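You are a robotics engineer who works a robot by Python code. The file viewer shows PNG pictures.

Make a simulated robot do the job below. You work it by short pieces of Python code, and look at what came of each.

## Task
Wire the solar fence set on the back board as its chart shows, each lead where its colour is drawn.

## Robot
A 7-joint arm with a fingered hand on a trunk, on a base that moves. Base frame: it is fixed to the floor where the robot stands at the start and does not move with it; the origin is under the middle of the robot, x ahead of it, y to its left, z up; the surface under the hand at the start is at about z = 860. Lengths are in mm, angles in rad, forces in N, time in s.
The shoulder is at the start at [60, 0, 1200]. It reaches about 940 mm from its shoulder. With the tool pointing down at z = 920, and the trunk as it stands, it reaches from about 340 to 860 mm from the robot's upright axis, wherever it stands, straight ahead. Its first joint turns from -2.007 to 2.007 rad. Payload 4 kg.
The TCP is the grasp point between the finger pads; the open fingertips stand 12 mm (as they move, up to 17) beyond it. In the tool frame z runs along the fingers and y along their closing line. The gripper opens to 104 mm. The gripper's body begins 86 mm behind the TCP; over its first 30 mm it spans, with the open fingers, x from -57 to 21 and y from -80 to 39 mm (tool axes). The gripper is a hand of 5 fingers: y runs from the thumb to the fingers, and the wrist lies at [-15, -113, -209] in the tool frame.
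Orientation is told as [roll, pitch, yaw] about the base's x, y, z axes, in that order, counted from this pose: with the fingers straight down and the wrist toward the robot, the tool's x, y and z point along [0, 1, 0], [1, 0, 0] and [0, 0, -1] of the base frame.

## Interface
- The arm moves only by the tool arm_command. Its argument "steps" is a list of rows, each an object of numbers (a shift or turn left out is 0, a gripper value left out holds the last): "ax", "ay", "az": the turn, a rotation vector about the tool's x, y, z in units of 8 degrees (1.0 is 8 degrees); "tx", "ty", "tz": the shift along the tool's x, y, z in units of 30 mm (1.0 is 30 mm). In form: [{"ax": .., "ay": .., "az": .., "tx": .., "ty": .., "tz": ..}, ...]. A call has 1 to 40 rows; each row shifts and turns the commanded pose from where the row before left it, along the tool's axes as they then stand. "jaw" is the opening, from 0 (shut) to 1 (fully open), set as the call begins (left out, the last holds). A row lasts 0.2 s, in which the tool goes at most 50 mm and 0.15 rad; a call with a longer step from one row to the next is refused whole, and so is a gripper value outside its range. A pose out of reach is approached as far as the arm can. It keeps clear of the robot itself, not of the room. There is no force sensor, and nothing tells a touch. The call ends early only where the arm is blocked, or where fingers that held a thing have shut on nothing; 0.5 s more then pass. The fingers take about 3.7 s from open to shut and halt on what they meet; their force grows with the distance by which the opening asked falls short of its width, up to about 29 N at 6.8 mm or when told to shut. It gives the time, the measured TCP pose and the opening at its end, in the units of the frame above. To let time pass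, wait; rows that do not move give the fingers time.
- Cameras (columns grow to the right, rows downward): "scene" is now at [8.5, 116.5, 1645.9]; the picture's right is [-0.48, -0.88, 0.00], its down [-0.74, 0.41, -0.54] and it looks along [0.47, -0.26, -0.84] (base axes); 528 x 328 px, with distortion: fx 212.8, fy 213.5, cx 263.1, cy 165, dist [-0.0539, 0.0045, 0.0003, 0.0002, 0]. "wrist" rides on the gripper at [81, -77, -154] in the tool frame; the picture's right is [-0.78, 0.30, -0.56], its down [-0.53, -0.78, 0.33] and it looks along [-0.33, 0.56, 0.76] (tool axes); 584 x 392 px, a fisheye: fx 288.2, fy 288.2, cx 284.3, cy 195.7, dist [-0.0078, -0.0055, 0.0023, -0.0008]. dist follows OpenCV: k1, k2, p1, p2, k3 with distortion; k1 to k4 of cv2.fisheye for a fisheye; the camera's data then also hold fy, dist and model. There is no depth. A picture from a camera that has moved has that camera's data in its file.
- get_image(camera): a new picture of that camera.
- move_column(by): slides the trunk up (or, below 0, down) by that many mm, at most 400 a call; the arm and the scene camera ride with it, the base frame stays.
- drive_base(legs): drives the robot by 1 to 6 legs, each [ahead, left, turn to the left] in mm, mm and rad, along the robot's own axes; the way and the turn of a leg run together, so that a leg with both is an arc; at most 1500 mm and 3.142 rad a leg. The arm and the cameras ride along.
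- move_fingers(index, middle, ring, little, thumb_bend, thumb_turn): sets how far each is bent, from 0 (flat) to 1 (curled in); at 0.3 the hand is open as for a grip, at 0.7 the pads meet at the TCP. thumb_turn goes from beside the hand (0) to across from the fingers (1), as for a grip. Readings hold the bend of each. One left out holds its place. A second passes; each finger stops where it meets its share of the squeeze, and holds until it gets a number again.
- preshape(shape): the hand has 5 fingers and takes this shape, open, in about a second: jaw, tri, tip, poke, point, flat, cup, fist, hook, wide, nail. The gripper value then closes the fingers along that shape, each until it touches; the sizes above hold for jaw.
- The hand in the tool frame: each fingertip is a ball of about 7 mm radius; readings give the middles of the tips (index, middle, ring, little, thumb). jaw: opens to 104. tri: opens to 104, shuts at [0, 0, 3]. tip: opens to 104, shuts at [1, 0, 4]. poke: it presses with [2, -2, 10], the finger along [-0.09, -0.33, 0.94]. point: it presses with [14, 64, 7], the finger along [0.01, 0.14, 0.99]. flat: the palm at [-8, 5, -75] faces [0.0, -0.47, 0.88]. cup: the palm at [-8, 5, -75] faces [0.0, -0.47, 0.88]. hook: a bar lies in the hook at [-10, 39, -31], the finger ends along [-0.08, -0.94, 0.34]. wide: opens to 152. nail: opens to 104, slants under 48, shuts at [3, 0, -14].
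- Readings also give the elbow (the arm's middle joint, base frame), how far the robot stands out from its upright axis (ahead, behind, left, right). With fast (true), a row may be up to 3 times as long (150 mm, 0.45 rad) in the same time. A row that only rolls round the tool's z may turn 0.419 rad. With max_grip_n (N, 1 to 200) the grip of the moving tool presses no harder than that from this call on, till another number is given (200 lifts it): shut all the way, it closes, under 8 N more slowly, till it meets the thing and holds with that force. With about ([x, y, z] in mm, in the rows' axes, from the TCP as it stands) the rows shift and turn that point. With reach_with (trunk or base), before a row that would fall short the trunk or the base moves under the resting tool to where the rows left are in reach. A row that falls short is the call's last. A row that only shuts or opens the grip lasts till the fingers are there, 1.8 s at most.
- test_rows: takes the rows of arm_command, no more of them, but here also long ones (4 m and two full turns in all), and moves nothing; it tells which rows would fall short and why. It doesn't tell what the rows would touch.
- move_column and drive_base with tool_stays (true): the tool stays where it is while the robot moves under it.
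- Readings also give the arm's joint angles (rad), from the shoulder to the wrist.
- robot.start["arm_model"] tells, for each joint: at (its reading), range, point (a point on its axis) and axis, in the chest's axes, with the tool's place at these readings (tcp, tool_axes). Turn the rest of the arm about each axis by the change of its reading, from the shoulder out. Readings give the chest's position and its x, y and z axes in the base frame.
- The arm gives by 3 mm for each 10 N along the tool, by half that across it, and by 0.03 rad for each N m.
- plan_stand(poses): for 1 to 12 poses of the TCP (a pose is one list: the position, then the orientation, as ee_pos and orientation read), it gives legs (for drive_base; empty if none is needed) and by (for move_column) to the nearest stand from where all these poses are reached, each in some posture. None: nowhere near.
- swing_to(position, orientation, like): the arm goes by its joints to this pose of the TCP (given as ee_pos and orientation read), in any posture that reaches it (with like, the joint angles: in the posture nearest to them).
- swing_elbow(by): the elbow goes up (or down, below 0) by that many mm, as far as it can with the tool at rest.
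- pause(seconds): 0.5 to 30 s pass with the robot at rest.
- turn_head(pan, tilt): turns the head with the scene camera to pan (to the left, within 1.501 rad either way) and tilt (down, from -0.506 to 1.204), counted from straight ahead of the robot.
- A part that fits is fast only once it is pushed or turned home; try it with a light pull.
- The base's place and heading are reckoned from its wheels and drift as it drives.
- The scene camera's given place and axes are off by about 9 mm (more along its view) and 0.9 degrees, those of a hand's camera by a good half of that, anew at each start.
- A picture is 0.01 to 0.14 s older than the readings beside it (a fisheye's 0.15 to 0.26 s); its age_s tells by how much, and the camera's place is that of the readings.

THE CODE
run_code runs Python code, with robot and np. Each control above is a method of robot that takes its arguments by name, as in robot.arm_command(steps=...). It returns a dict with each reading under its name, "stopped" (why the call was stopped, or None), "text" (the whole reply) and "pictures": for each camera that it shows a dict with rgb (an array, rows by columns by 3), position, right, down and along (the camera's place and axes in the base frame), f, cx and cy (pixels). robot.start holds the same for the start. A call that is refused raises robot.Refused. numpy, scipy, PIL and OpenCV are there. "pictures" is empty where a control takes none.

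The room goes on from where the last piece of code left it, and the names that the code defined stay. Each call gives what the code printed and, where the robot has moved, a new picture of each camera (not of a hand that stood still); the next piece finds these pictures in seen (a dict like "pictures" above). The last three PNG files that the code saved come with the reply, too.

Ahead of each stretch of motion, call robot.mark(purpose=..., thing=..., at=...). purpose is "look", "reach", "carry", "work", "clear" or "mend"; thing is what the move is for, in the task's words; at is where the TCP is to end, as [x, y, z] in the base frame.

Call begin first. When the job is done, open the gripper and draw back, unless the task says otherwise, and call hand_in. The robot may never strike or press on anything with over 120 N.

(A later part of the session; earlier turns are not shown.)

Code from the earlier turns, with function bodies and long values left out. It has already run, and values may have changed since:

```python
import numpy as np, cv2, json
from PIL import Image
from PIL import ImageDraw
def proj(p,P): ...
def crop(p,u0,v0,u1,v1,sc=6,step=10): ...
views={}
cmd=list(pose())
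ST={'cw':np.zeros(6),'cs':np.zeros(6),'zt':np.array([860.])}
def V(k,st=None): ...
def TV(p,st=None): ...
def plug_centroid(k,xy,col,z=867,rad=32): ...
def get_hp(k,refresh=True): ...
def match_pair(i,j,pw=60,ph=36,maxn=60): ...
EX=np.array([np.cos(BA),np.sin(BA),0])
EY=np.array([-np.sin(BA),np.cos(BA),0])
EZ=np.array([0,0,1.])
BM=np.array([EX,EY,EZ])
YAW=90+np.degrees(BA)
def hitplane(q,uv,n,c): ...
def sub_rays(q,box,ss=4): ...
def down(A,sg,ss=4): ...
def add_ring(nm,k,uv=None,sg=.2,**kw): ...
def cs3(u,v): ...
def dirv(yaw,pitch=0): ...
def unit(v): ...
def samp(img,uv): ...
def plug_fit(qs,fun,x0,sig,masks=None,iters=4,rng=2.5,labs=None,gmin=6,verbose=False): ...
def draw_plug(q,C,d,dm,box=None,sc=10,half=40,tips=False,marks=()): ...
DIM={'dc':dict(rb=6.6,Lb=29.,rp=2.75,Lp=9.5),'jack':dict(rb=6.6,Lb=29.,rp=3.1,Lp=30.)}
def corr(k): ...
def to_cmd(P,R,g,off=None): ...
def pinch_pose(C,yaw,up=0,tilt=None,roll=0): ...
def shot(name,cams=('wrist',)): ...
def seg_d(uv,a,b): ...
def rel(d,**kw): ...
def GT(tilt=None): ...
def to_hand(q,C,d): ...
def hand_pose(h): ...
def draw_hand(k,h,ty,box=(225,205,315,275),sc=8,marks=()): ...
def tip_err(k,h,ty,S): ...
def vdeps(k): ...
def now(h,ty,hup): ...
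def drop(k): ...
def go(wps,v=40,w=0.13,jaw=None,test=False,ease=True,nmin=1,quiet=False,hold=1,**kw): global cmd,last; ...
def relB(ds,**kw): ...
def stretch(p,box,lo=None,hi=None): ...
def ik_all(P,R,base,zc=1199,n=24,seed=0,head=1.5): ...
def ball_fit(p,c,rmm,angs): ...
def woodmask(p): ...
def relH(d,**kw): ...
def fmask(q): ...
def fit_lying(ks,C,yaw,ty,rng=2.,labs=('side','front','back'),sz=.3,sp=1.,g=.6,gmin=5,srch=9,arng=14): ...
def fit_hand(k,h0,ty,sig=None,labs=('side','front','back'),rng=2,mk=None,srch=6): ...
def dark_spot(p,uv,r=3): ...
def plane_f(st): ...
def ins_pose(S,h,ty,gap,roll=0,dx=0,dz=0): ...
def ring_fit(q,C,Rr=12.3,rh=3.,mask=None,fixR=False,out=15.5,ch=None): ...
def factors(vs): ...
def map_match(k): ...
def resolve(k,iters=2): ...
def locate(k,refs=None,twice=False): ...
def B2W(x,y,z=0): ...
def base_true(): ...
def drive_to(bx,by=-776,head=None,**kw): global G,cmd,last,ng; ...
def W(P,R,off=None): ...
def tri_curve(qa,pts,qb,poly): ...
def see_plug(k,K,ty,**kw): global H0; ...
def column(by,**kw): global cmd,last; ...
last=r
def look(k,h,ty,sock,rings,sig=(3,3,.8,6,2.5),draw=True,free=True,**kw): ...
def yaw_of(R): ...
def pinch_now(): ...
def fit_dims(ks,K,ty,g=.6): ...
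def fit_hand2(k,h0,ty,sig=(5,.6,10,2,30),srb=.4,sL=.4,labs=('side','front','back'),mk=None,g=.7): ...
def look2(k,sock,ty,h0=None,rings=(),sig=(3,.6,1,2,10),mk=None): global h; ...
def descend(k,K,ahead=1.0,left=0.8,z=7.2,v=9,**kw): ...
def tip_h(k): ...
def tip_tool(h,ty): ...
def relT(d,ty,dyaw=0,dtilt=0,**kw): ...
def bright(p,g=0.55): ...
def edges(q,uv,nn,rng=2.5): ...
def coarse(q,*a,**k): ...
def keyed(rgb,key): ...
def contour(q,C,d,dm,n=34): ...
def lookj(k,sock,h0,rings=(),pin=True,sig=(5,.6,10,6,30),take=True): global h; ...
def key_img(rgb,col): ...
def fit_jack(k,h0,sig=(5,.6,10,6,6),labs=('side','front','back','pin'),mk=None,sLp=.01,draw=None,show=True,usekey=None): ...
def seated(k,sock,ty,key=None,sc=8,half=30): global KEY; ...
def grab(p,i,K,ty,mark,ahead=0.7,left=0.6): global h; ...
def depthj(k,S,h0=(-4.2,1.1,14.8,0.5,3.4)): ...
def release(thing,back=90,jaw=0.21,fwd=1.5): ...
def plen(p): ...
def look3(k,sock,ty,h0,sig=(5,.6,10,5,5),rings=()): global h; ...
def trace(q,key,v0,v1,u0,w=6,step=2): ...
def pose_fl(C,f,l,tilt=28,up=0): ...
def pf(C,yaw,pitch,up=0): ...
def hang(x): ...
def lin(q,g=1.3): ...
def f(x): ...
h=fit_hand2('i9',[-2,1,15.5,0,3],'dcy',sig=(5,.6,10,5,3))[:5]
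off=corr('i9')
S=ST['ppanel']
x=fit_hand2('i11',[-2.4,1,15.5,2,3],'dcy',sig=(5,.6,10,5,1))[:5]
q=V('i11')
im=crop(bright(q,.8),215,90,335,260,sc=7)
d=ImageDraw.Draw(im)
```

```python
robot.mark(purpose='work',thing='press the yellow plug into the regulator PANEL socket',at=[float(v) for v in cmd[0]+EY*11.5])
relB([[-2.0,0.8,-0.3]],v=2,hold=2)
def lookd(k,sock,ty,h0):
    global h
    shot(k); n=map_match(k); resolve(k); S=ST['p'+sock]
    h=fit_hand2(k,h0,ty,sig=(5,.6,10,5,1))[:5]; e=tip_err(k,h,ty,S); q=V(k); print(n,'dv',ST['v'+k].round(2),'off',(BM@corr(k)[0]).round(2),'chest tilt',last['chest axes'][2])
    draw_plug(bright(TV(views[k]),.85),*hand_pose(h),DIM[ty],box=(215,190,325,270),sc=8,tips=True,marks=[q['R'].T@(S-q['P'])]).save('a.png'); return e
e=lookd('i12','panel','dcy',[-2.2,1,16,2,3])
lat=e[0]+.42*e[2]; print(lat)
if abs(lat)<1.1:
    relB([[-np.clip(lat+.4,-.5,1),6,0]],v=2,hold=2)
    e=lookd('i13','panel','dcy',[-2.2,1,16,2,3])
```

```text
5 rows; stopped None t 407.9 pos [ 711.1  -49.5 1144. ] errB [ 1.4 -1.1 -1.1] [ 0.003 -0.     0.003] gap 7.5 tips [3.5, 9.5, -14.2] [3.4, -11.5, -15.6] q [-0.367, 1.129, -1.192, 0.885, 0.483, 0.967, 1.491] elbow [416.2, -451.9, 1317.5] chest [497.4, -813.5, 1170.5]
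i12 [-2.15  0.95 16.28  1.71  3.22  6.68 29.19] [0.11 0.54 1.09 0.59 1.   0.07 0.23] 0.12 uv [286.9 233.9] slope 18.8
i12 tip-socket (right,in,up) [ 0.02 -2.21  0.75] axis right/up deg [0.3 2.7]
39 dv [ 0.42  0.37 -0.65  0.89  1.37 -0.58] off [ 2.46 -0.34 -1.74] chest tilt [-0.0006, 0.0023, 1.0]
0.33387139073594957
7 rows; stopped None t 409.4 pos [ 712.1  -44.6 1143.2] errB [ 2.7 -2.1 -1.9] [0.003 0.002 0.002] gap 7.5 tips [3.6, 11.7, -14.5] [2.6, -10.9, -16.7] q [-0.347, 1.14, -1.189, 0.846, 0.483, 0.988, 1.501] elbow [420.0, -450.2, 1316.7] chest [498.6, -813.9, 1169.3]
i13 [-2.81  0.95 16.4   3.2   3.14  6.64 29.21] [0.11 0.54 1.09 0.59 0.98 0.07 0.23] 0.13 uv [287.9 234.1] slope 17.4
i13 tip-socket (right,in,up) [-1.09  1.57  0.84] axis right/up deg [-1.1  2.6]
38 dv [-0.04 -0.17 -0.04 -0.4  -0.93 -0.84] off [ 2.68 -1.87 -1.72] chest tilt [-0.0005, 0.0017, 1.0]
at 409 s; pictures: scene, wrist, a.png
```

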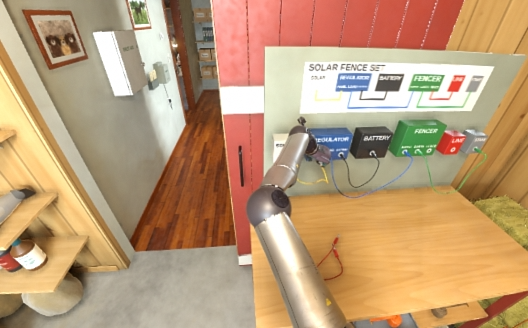

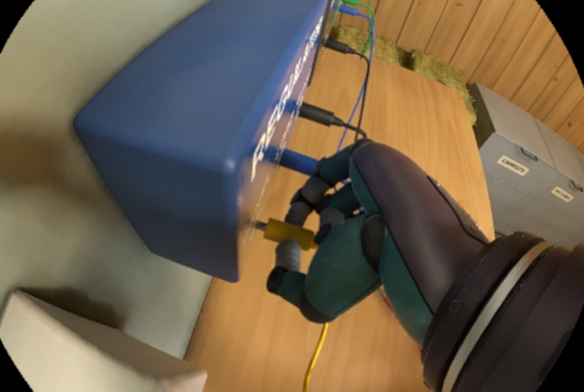

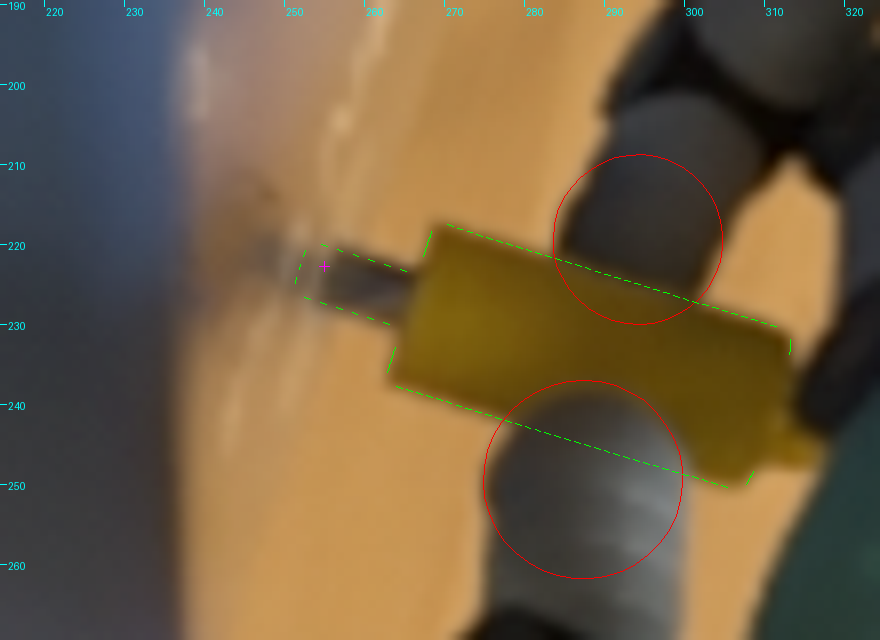

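```python
relB([[-2.0,6,0.6]],v=2,hold=2)
e=lookd('i14','panel','dcy',[-3.4,1,16,4,3])
```

```text
7 rows; stopped None t 410.9 pos [ 712.8  -41.3 1144.1] errB [ 5.2 -4.8 -1.6] [-0.     0.001 -0.006] gap 7.6 tips [3.6, 11.7, -14.5] [1.6, -10.5, -15.9] q [-0.332, 1.15, -1.187, 0.812, 0.483, 1.005, 1.517] elbow [423.7, -446.9, 1312.7] chest [498.5, -814.7, 1170.4]
i14 [-3.78  0.83 16.51  4.59  2.85  6.65 29.03] [0.1  0.58 1.17 0.57 0.97 0.07 0.27] 0.13 uv [289.5 234.4] slope 16.0
i14 tip-socket (right,in,up) [-1.03  3.88  1.9 ] axis right/up deg [-2.2  2.4]
35 dv [-0.35  0.62  0.16  2.38  0.37  0.8 ] off [ 5.18 -4.69 -1.3 ] chest tilt [-0.0004, 0.0007, 1.0]
at 411 s; pictures: scene, wrist, a.png
```

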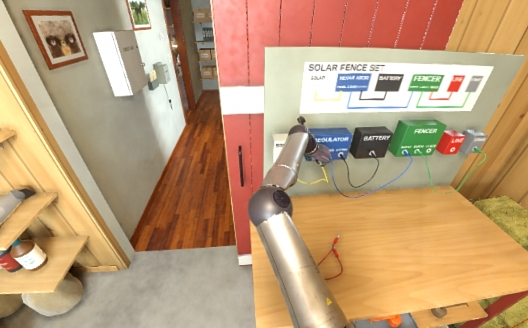

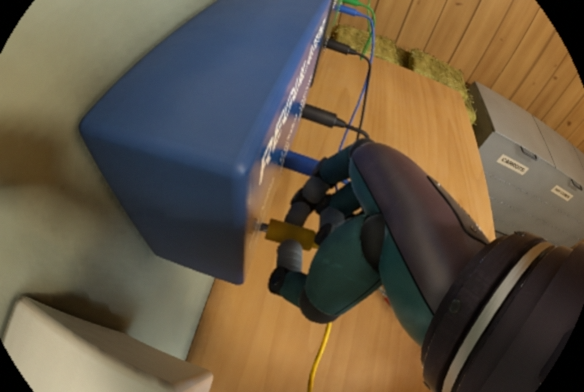

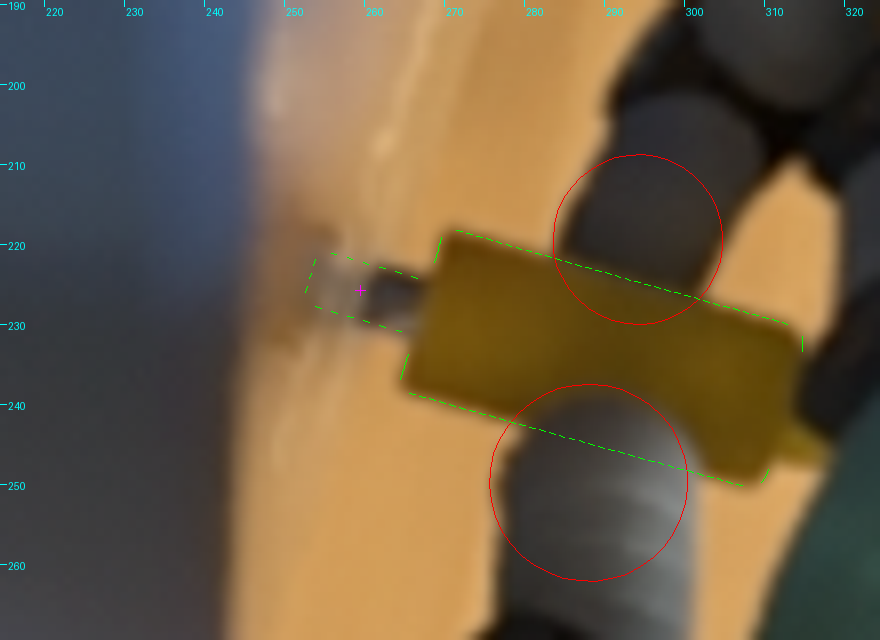

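```python
relB([[-1.2,1.5,0],[-1.6,5.5,0]],v=2,hold=2)
e=lookd('i15','panel','dcy',[-4,1,16,4,3])
```

```text
7 rows; stopped None t 412.4 pos [ 712.6  -36.  1146. ] errB [ 6.1 -5.   0.3] [ 0.002  0.002 -0.006] gap 8.0 tips [3.6, 11.7, -14.5] [1.6, -10.5, -15.9] q [-0.314, 1.162, -1.185, 0.773, 0.482, 1.025, 1.527] elbow [428.9, -443.1, 1307.4] chest [498.5, -815.2, 1170.4]
i15 [-4.4   0.7  16.61  4.72  2.82  6.62 28.73] [0.1  0.67 1.35 0.57 0.99 0.07 0.31] 0.13 uv [290.5 234.5] slope 15.9
i15 tip-socket (right,in,up) [-1.59  8.13  2.33] axis right/up deg [-2.2  2.3]
34 dv [ 0.34 -0.18 -0.51  0.74  0.48 -0.52] off [ 6.07 -5.31 -0.95] chest tilt [-0.0004, 0.0002, 1.0]
at 412 s; pictures: scene, wrist, a.png
```

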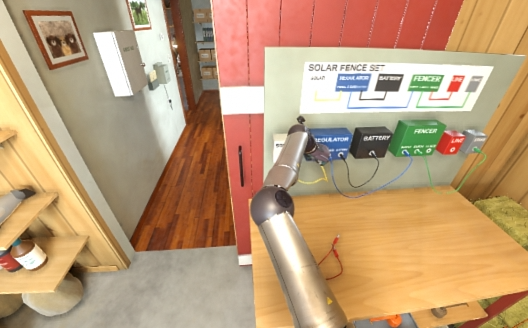

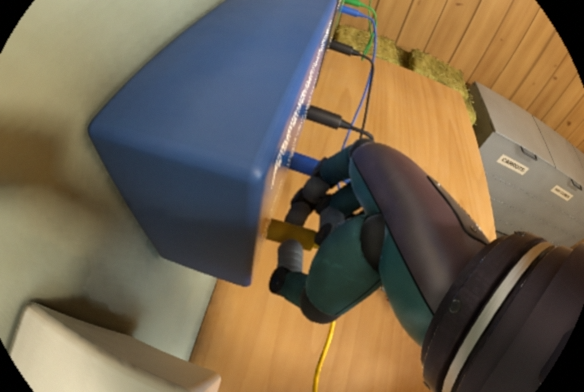

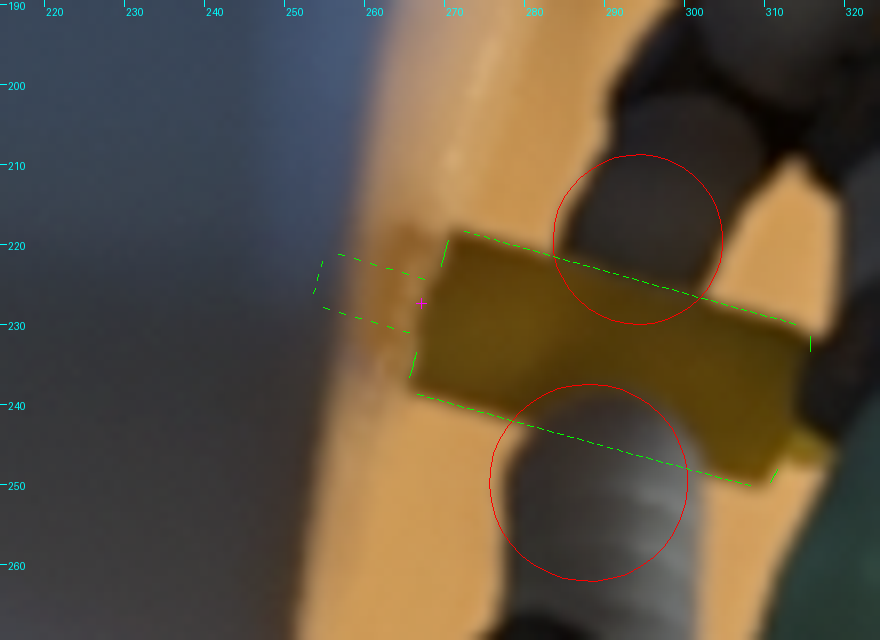

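```python
relB([[-0.4,1.3,0]],v=2,hold=2)
e=lookd('i16','panel','dcy',[-4.4,1,16,4,3])
relB([[3.6,-9.0,0]],v=2.5,hold=2)
e=lookd('i17','panel','dcy',[-3.6,1,16,3,3])
```

```text
4 rows; stopped None t 413.3 pos [ 712.6  -35.9 1146.1] errB [ 6.5 -6.2  0.4] [ 0.002  0.002 -0.006] gap 8.0 tips [3.6, 11.7, -14.5] [1.6, -10.5, -15.9] q [-0.314, 1.162, -1.185, 0.771, 0.482, 1.025, 1.529] elbow [428.9, -443.1, 1307.4] chest [498.4, -815.2, 1170.4]
i16 [-4.57  0.76 16.8   4.96  2.73  6.61 28.92] [0.1  0.62 1.24 0.58 1.01 0.07 0.28] 0.13 uv [290.8 234.5] slope 15.6
i16 tip-socket (right,in,up) [-2.04  8.14  2.43] axis right/up deg [-2.4  2.2]
35 dv [ 0.05 -0.03 -0.62  0.88  0.3  -0.53] off [ 6.17 -6.42 -1.01] chest tilt [-0.0004, 0.0002, 1.0]
8 rows; stopped None t 415.0 pos [ 712.4  -36.9 1144.6] errB [ 2.8  1.8 -1.1] [0.003 0.002 0.002] gap 7.5 tips [3.6, 11.7, -14.5] [1.7, -10.8, -15.7] q [-0.33, 1.148, -1.183, 0.81, 0.48, 1.004, 1.511] elbow [423.7, -446.6, 1314.4] chest [498.7, -813.0, 1169.9]
i17 [-2.95  0.85 16.52  4.27  3.13  6.63 29.06] [0.11 0.57 1.14 0.58 0.98 0.07 0.25] 0.09 uv [288.2 234. ] slope 16.4
i17 tip-socket (right,in,up) [-1.8   7.8   1.89] axis right/up deg [-2.2  2.6]
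35 dv [-0.3  -0.71 -0.39  1.66 -0.52 -0.95] off [ 2.79  0.75 -1.43] chest tilt [-0.0003, 0.0024, 1.0]
at 415 s; pictures: scene, wrist, a.png
```

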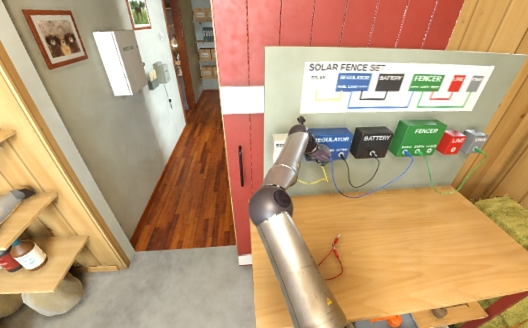

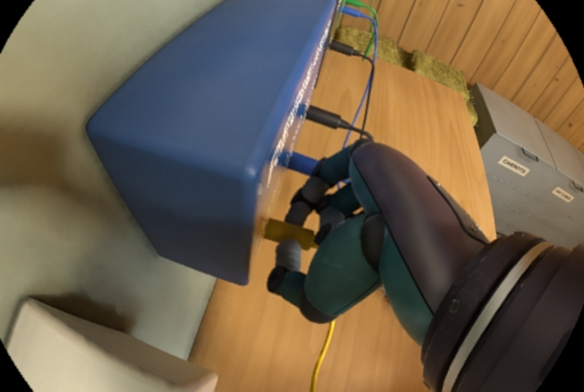

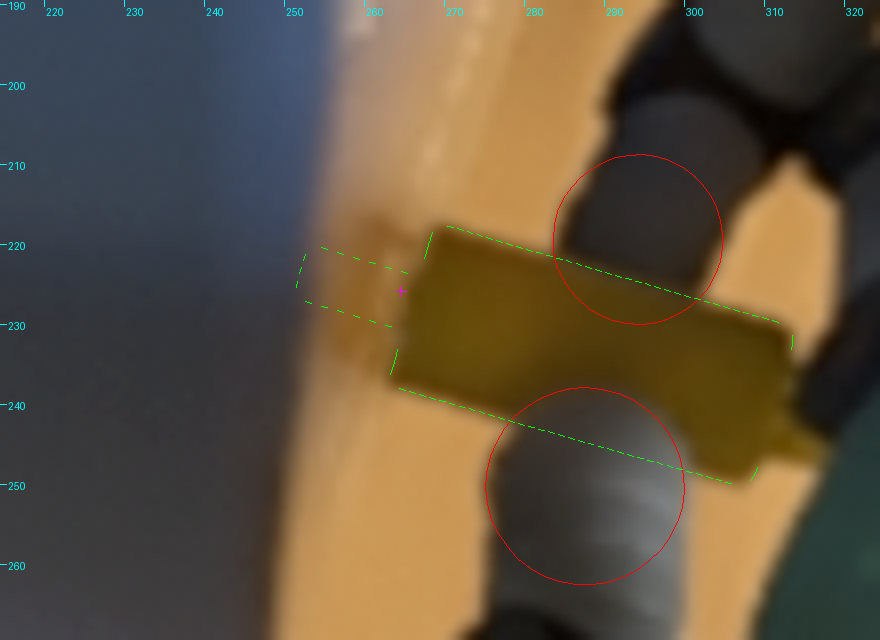

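```python
relB([[0,-1.2,0]],v=2.5,hold=1)
e=lookd('i18','panel','dcy',[-3.0,1,16,3,3])
if e[1]>7.3:
    release('yellow plug in PANEL',back=85,jaw=0.19,fwd=1.8)
    shot('i19',cams=('wrist','scene')); locate('i19')
    im=Image.new('RGB',(1440,480))
    for i,(s,t) in enumerate([('panel','dcy'),('load','dcb'),('rbat','dc')]): im.paste(seated('i19',s,t),(480*i,0))
    im.save('a.png')
    crop(bright(V('i18'),.8),255,20,375,260,sc=6).save('b.png')
```

```text
3 rows; stopped None t 415.7 pos [ 712.1  -37.2 1144.4] errB [ 2.6  2.7 -1.3] [0.003 0.002 0.003] gap 7.5 tips [3.6, 11.7, -14.5] [1.7, -10.8, -15.7] q [-0.332, 1.147, -1.183, 0.813, 0.48, 1.002, 1.51] elbow [426.0, -446.3, 1312.6] chest [498.8, -812.9, 1169.9]
i18 [-2.72  0.89 16.66  3.3   3.17  6.63 29.14] [0.11 0.55 1.11 0.59 0.99 0.07 0.24] 0.11 uv [287.9 233.8] slope 17.3
i18 tip-socket (right,in,up) [-1.56  7.86  1.59] axis right/up deg [-1.3  2.6]
36 dv [-0.15 -0.58 -0.66  0.31 -0.23 -0.68] off [ 2.69  1.82 -1.85] chest tilt [-0.0002, 0.0026, 1.0]
5 rows; stopped None t 418.7 pos [ 711.7  -37.4 1149. ] errB [ 2.2  1.1 -0.7] [ 0.003 -0.     0.003] gap 19.3 tips [3.1, 16.4, -14.2] [1.8, -17.8, -14.8] q [-0.328, 1.143, -1.183, 0.803, 0.478, 1.011, 1.51] elbow [428.7, -449.6, 1314.0] chest [498.7, -812.8, 1169.8]
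9 rows; stopped None t 420.5 pos [ 705.3 -123.1 1171.9] errB [ 2.3  0.2 -1.8] [ 0.005 -0.     0.004] gap 19.3 tips [3.1, 16.4, -14.2] [1.8, -17.8, -14.8] q [-0.56, 0.967, -1.267, 1.243, 0.457, 0.852, 1.379] elbow [369.1, -503.2, 1370.1] chest [498.4, -813.3, 1170.3]
i19 39 dv [-0.94  2.03 -0.26  1.01 -0.09  0.91] g [6.62 2.31 3.85]
i19 panel ring shift [-0.56 -0.24 -0.36] dx,gap,yaw,pitch,L [-0.48 -0.21 -1.24  1.55 26.9 ] [0.11 0.21 0.92 2.08 0.21] 0.27
i19 load ring shift [-0.54 -0.17 -0.49] dx,gap,yaw,pitch,L [-0.3   1.13 -2.62  0.64 29.21] [0.12 0.18 0.94 1.21 0.26] 0.19
i19 rbat ring shift [-0.28 -0.08 -0.33] dx,gap,yaw,pitch,L [-0.1   2.34 -3.15  0.44 28.94] [0.17 0.19 1.19 1.08 0.26] 0.12
at 421 s; pictures: scene, wrist, a.png, b.png
```

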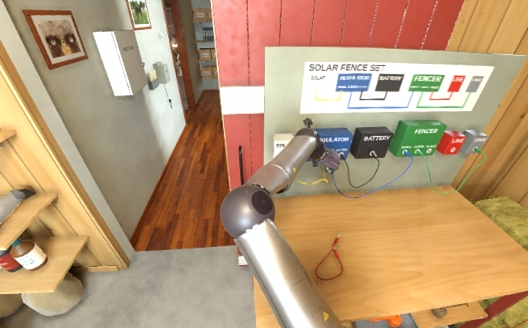

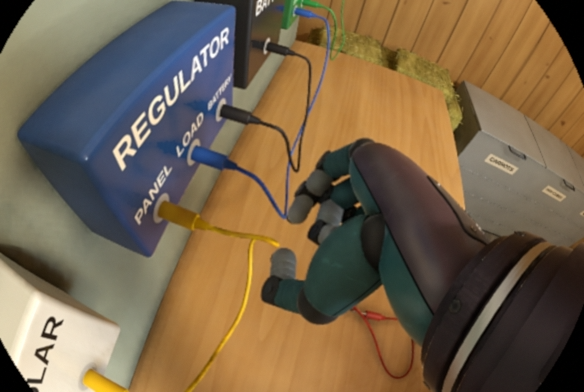

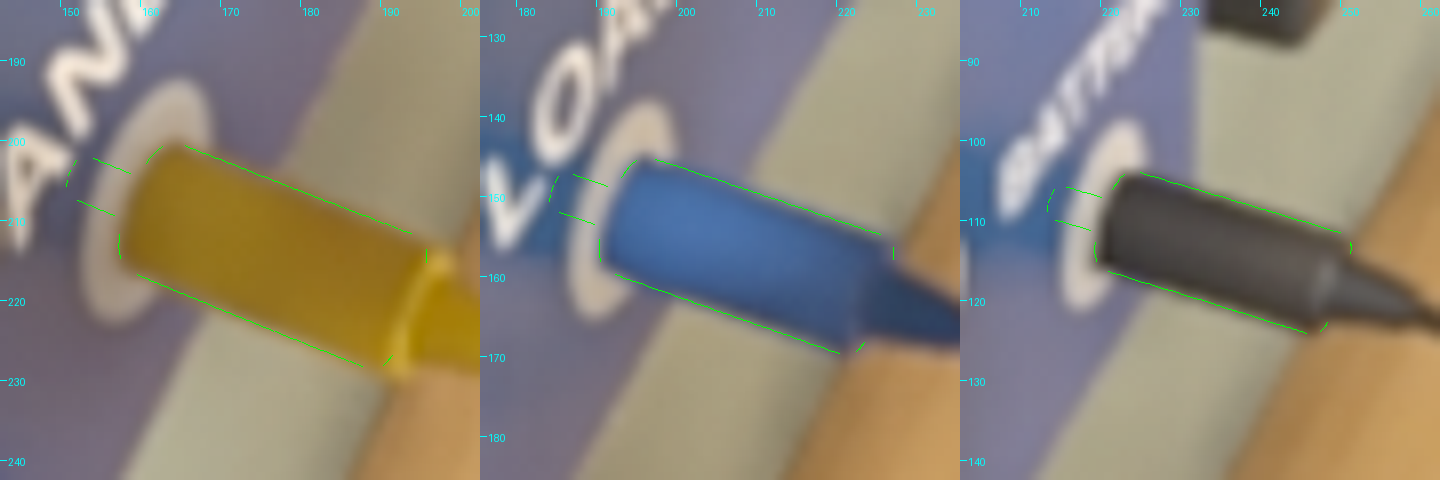

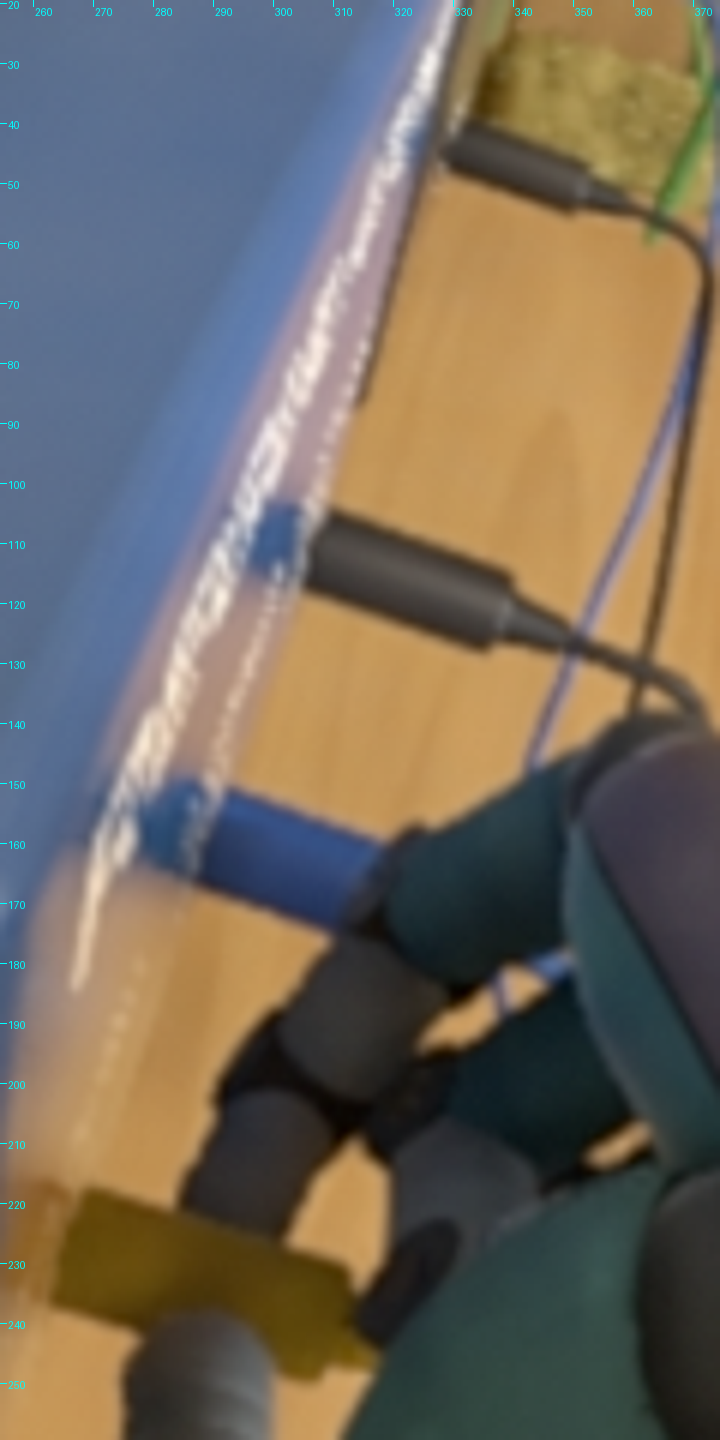

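```python
im=Image.new('RGB',(1800,1200))
for j,k in enumerate(['i16','i10']):
    q=bright(V(k),.8)
    for i,(s,t) in enumerate([('load','dcb'),('rbat','dc'),('bat','dc')]):
        D=DIM[t]; S_=ST['p'+s]
        fun=lambda x:(S_+EX*x[0]-dirv(YAW+x[2],x[3])*(x[4]/2+x[1]),dirv(YAW+x[2],x[3]),dict(D,Lb=x[4]))
        x,sd,e=plug_fit([q],fun,[0,1,0,0,D['Lb']],[1,3,3,1,1],labs=['side','back','front'],rng=2.5,masks=[fmask(q)]); print(k,s,x.round(2),sd.round(2))
        c=proj(q,S_-EY*12).round().astype(int); u0=c[0]-25; v0=max(0,c[1]-25); c_=crop(q,u0,v0,u0+50,v0+50,sc=12); d=ImageDraw.Draw(c_)
        th=np.linspace(0,6.28,30)[:,None]
        for p in proj(q,S_+12.3*(np.cos(th)*EX+np.sin(th)*EZ)):
            a=(p-[u0,v0]+.5)*12; d.ellipse([a[0]-1,a[1]-1,a[0]+1,a[1]+1],fill=(0,255,0))
        im.paste(c_,(600*i,600*j))
im.save('a.png')
```

```text
i16 load [-0.91  1.39 -3.1   0.63 29.25] [0.13 0.19 1.12 1.22 1.  ]
i16 rbat [-0.47  1.76 -3.62  0.53 29.06] [0.16 0.2  1.4  1.1  0.21]
i16 bat [-0.    1.41 -4.36  1.11 28.82] [0.35 0.33 2.97 1.37 0.52]
i10 load [-0.34  0.84 -1.36  3.04 29.18] [0.11 0.26 1.8  2.13 0.39]
i10 rbat [-0.05  1.94 -3.94  0.2  28.67] [0.16 0.2  1.25 0.96 0.25]
i10 bat [ 0.    1.57 -4.64  0.34 28.46] [0.35 0.27 2.35 1.01 0.37]
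at 421 s; pictures: a.png
```

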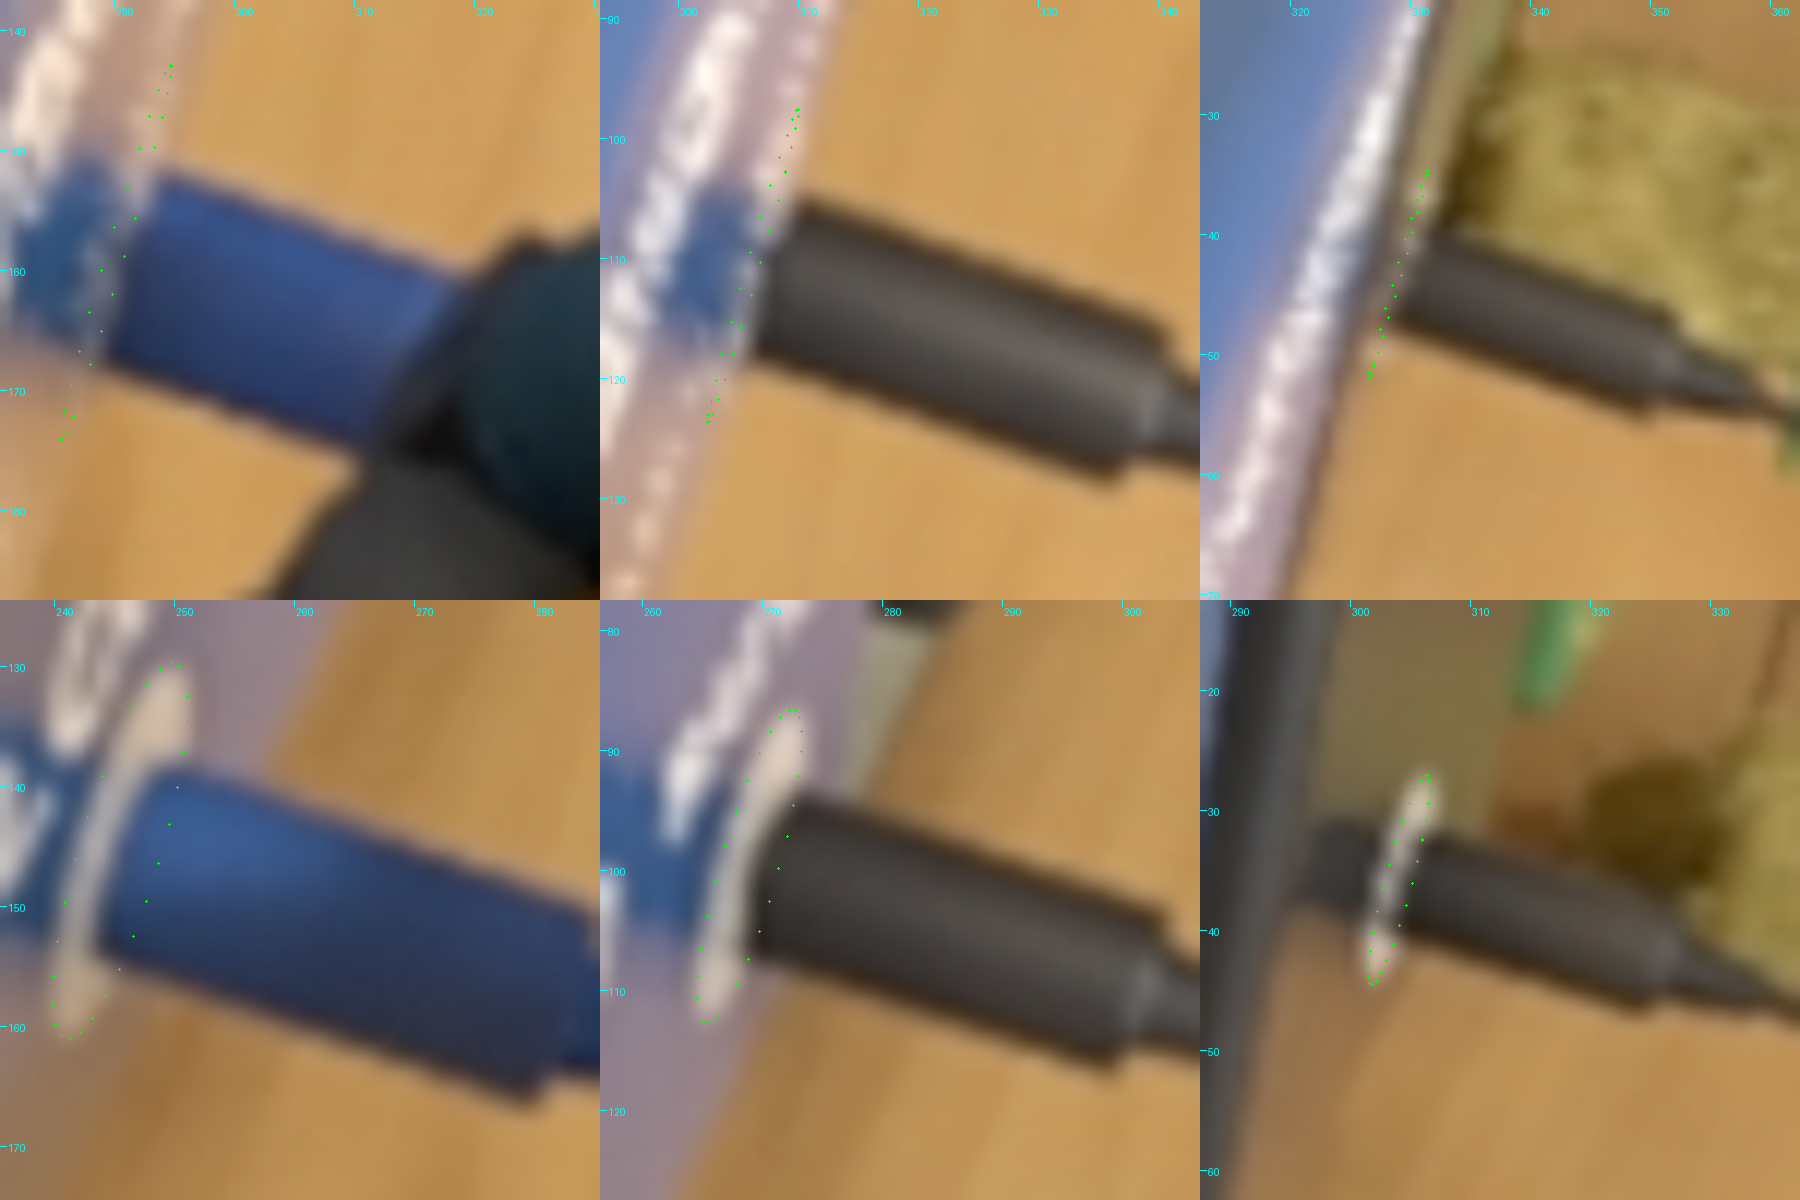

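```python
S=ST['prbat']; hT=np.array([-2.3,0.8,14.8,0,2.5]); P,R=ins_pose(S,hT,'dc',-7.0); off=corr('i19')
robot.mark(purpose='reach',thing='black plug in the regulator BATTERY socket',at=[float(v) for v in P])
wp=[W(P-EY*50+EZ*29-EX*8,R,off),W(P-EY*4+EZ*18,R,off)]
go(wp+[W(P+EY*9,R,off)],test=True)
go(wp,v=26,hold=3)
shot('j0'); locate('j0'); q=V('j0'); print('off',BM@corr('j0')[0],'pred',to_hand(q,S-EY*16.5,EY).round(1))
im=Image.new('RGB',(1440,480))
for i,(s,t) in enumerate([('load','dcb'),('rbat','dc'),('bat','dc')]):
    D=DIM[t]; S_=ST['p'+s]
    fun=lambda x:(S_+EX*x[0]-dirv(YAW+x[2],x[3])*x[1],dirv(YAW+x[2],x[3]),dict(D,Lb=x[4]))
    x,sd,e=plug_fit([bright(q,.8)],fun,[0,15.8,0,0,D['Lb']],[1,3,3,1,1],labs=['side','back','front'],rng=2.5,masks=[fmask(q)]); print(s,x.round(2),sd.round(2))
    im.paste(draw_plug(bright(q,.8),*fun(x),half=40,sc=6),(480*i,0))
im.save('a.png')
```

```text
8 every row is in reach

12 rows; stopped None t 423.7 pos [ 831.4  -53.1 1162.8] errB [ 0.9  1.5 -1.8] [0.005 0.003 0.   ] gap 19.3 tips [3.1, 16.4, -14.2] [1.8, -17.8, -14.8] q [-0.075, 1.121, -1.093, 0.712, 0.522, 0.946, 1.312] elbow [506.6, -440.4, 1323.6] chest [498.8, -814.0, 1170.9]
j0 24 dv [ 0.61 -0.19  0.06  0.49 -0.34 -0.54] g [6.64 2.31 3.78]
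off [ 2.195  0.878 -1.73 ] pred [ 3.2  1.3 -2.8  0.2  0.5]
load [-0.63 15.58 -1.1   0.51 29.23] [0.07 0.1  0.25 1.08 0.14]
rbat [-0.21 16.29 -0.76  0.02 28.87] [0.09 0.12 0.57 0.97 0.19]
bat [ 0.04 15.92 -4.14  0.47 28.5 ] [0.18 0.12 1.43 1.07 0.32]
at 424 s; pictures: scene, wrist, a.png
```

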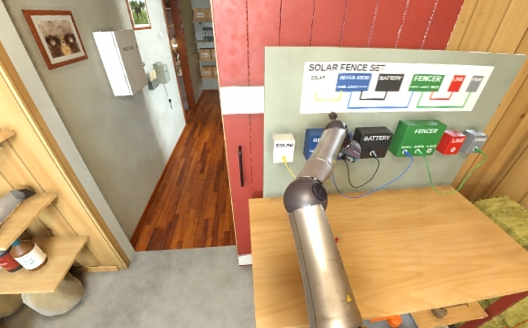

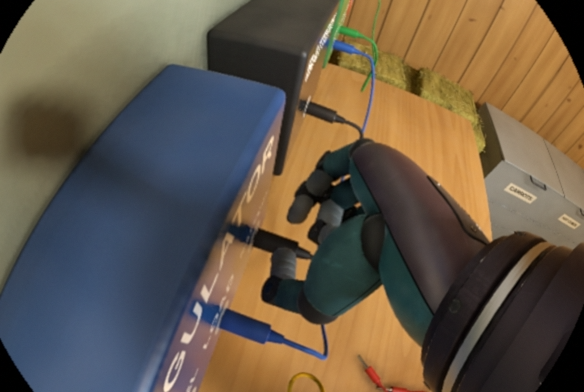

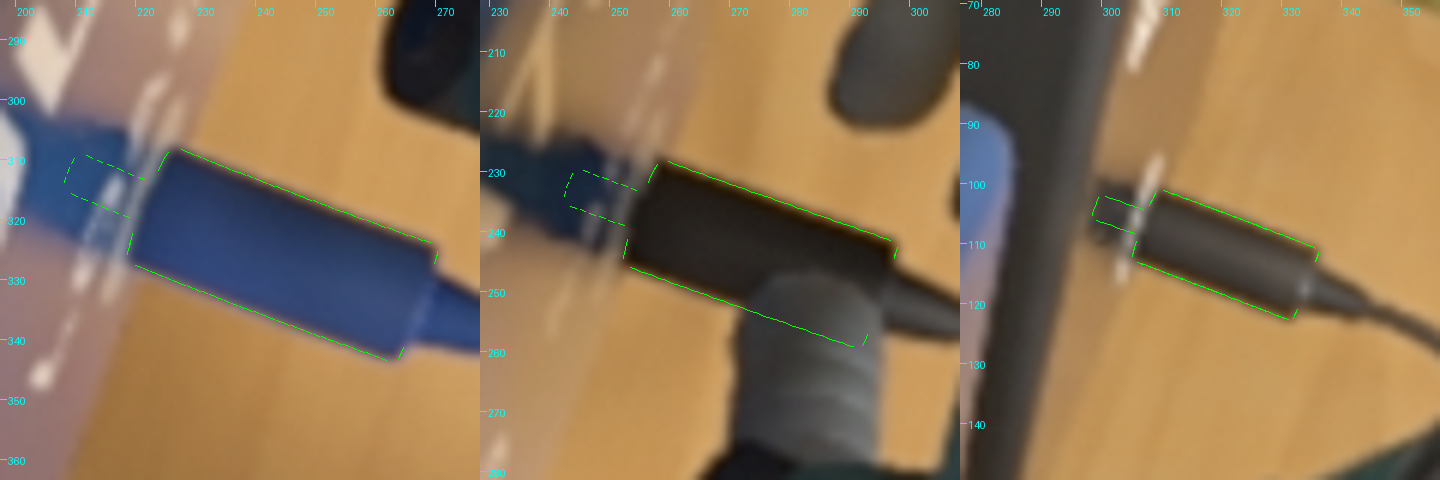

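```python
relB([[-0.6,4.5,-8],[-0.8,5.4,-17.6]],v=6,jaw=0.16,hold=2)
def inplace(k,s,t,draw=True):
    shot(k); n=map_match(k); resolve(k); q=V(k); D=DIM[t]; S_=ST['p'+s]
    fun=lambda x:(S_+EX*x[0]-dirv(YAW+x[2],x[3])*x[1],dirv(YAW+x[2],x[3]),dict(D,Lb=x[4]))
    x,sd,e=plug_fit([bright(q,.8)],fun,[0,15.8,0,0,D['Lb']],[1,3,3,1,1],labs=['side','back','front'],rng=2.5,masks=[fmask(q)]); H=to_hand(q,*fun(x)[:2])
    print(k,n,s,'dx,centre,yaw,pitch,L',x.round(2),sd.round(2),'gap',round(x[1]-x[4]/2,2),'in hand',H.round(1),'off',(BM@corr(k)[0]).round(1),'chest',last['chest axes'][2])
    if draw: draw_plug(bright(q,.8),*fun(x),box=(215,190,335,300),sc=7).save('a.png')
    return H
H=inplace('j1','rbat','dc')
if abs(H[2]-14.5)<1.8 and abs(H[1]-.8)<1.5:
    relB([[0,0,0]],jaw=0.0,max_grip_n=200,hold=2)
    H=inplace('j2','rbat','dc')
```

```text
7 rows; stopped None t 425.1 pos [ 831.9  -48.9 1145.3] errB [ 1.9  0.3 -1.7] [0.005 0.003 0.   ] gap 17.7 tips [3.0, 15.9, -13.7] [2.1, -16.2, -14.9] q [-0.072, 1.148, -1.087, 0.705, 0.522, 0.929, 1.33] elbow [506.7, -438.4, 1314.4] chest [498.7, -813.9, 1170.9]
j1 25 rbat dx,centre,yaw,pitch,L [-0.15 16.49 -0.83  0.22 28.69] [0.09 0.11 0.56 0.97 0.19] gap 2.15 in hand [-1.9  1.2 13.8 -0.6  0.8] off [ 2.4  0.4 -0.9] chest [-0.0001, 0.0023, 1.0]
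3 rows; stopped None t 426.7 pos [ 831.8  -48.8 1145.6] errB [ 1.8  0.4 -1.4] [0.005 0.001 0.   ] gap 8.0 tips [3.2, 11.4, -14.0] [2.1, -10.9, -16.3] q [-0.072, 1.148, -1.087, 0.705, 0.522, 0.929, 1.33] elbow [506.7, -438.4, 1314.4] chest [498.7, -814.0, 1170.9]
j2 26 rbat dx,centre,yaw,pitch,L [-0.16 16.32 -0.83  0.01 28.98] [0.09 0.11 0.6  0.96 0.18] gap 1.83 in hand [-1.9  0.7 13.8 -0.6  0.6] off [ 1.9  0.5 -0.8] chest [-0.0001, 0.0023, 1.0]
at 427 s; pictures: scene, wrist, a.png
```

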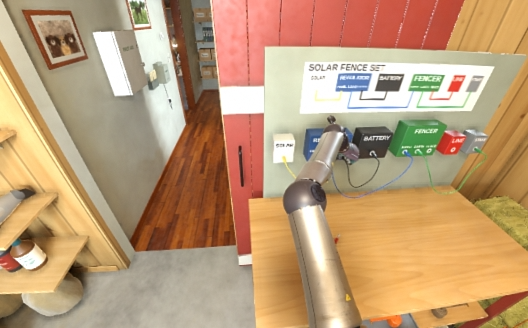

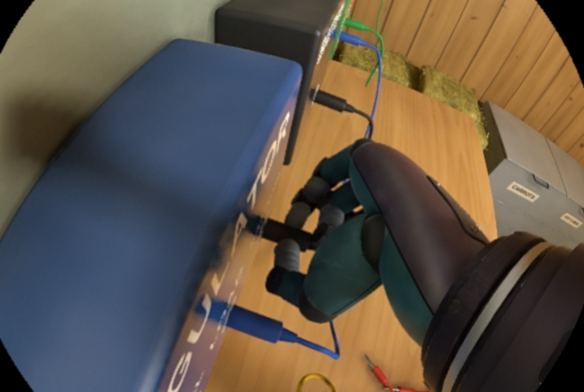

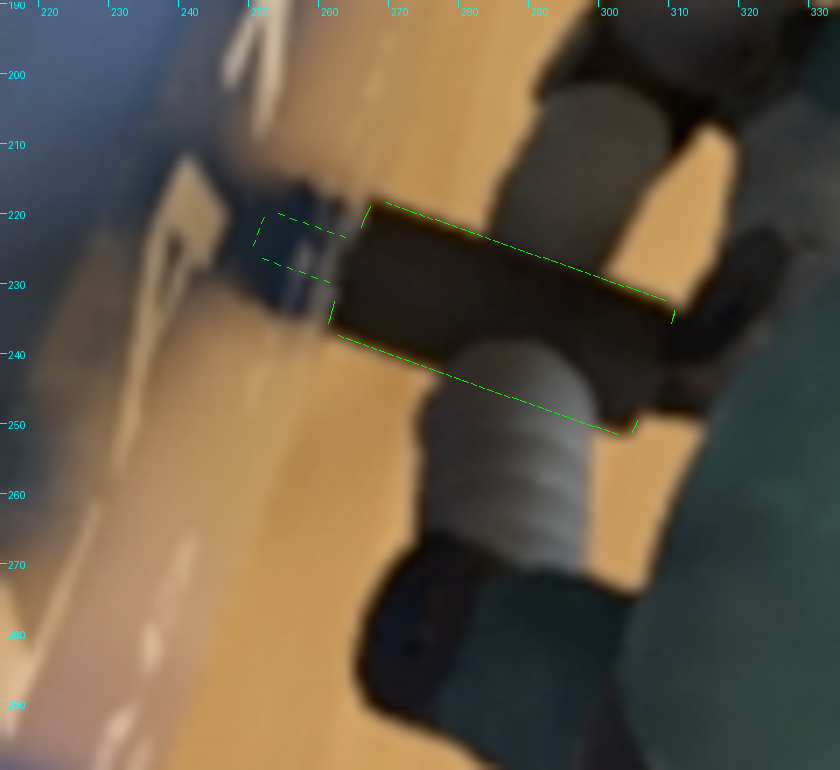

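```python
robot.mark(purpose='work',thing='press the black plug home in the regulator BATTERY socket',at=[float(v) for v in cmd[0]+EY*2])
c_neutral=[cmd[0].copy(),cmd[1].copy()]
relB([[-4.2,8.5,0]],v=2,hold=2)
H=inplace('j3','rbat','dc')
```

```text
9 rows; stopped None t 428.6 pos [ 831.4  -46.6 1146.3] errB [ 5.4 -6.  -0.7] [ 0.002  0.003 -0.01 ] gap 8.1 tips [3.2, 11.4, -14.0] [2.1, -10.9, -16.3] q [-0.058, 1.166, -1.089, 0.663, 0.517, 0.953, 1.354] elbow [510.8, -436.4, 1309.9] chest [500.1, -816.4, 1171.4]
j3 25 rbat dx,centre,yaw,pitch,L [ 0.29 15.37 -1.62  0.33 28.8 ] [0.09 0.11 0.63 1.04 0.2 ] gap 0.97 in hand [-3.2  0.3 14.3 -0.9  1. ] off [ 5.7 -6.  -1.4] chest [-0.0001, 0.0002, 1.0]
at 429 s; pictures: scene, wrist, a.png
```

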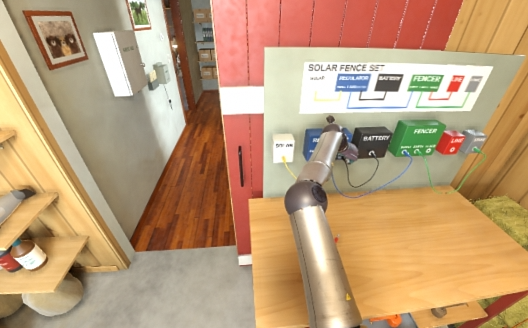

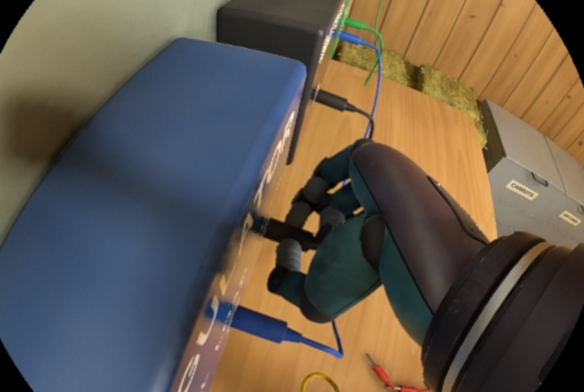

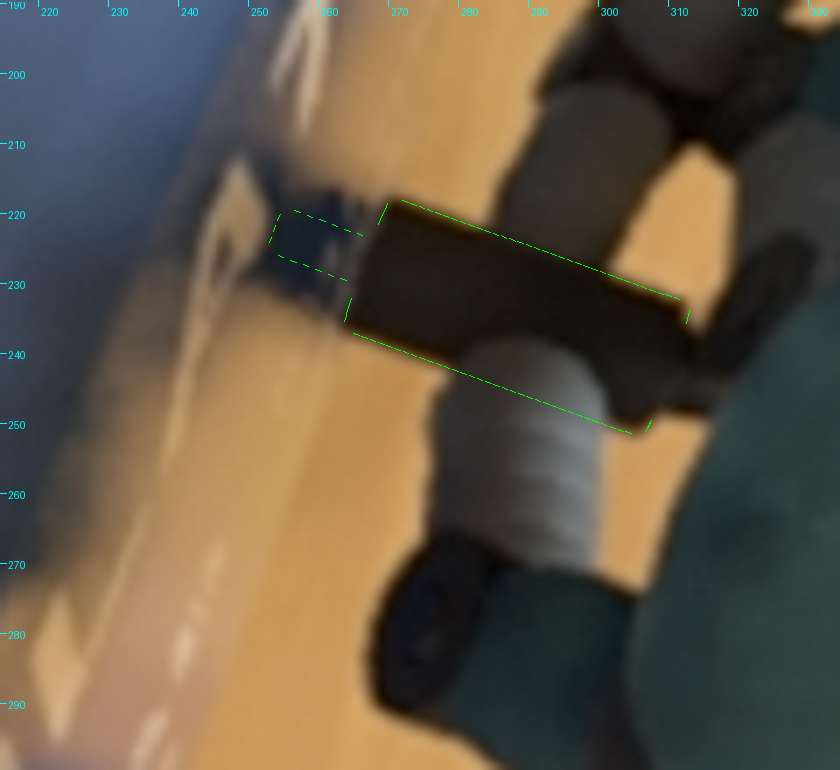

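```python
relB([[-1.2,2.2,0]],v=2,hold=2)
H=inplace('j4','rbat','dc')
for k in ['j2','j3','j4']:
    q=V(k)
    for s,t in [('load','dcb'),('bat','dc')]:
        D=DIM[t]; S_=ST['p'+s]
        fun=lambda x:(S_+EX*x[0]-dirv(YAW+x[2],x[3])*x[1],dirv(YAW+x[2],x[3]),dict(D,Lb=x[4]))
        x,sd,e=plug_fit([bright(q,.8)],fun,[0,15.8,0,0,D['Lb']],[1,3,3,1,1],labs=['side','back','front'],rng=2.5,masks=[fmask(q)]); print(k,s,x.round(2))
```

```text
5 rows; stopped None t 429.7 pos [ 831.3  -46.4 1146.4] errB [ 6.5 -8.  -0.6] [ 0.003  0.002 -0.011] gap 8.1 tips [3.2, 11.4, -14.0] [1.0, -11.0, -15.3] q [-0.058, 1.168, -1.089, 0.661, 0.517, 0.955, 1.358] elbow [510.8, -436.4, 1309.9] chest [500.2, -816.5, 1171.5]
j4 25 rbat dx,centre,yaw,pitch,L [ 0.71 15.1  -1.42  0.18 28.91] [0.09 0.11 0.61 0.99 0.19] gap 0.65 in hand [-3.4  0.  13.9 -0.6  0.8] off [ 7.2 -7.8 -1. ] chest [0.0, -0.0001, 1.0]
j2 load [-0.34 15.52 -1.09  0.56 29.11]
j2 bat [-0.13 15.91 -4.3   0.55 28.57]
j3 load [ 0.02 15.3  -1.09  0.56 29.06]
j3 bat [ 0.05 15.76 -4.35  0.43 28.65]
j4 load [ 0.35 15.06 -1.06  0.45 29.05]
j4 bat [ 0.61 15.63 -4.48  0.32 28.75]
at 430 s; pictures: scene, wrist, a.png
```

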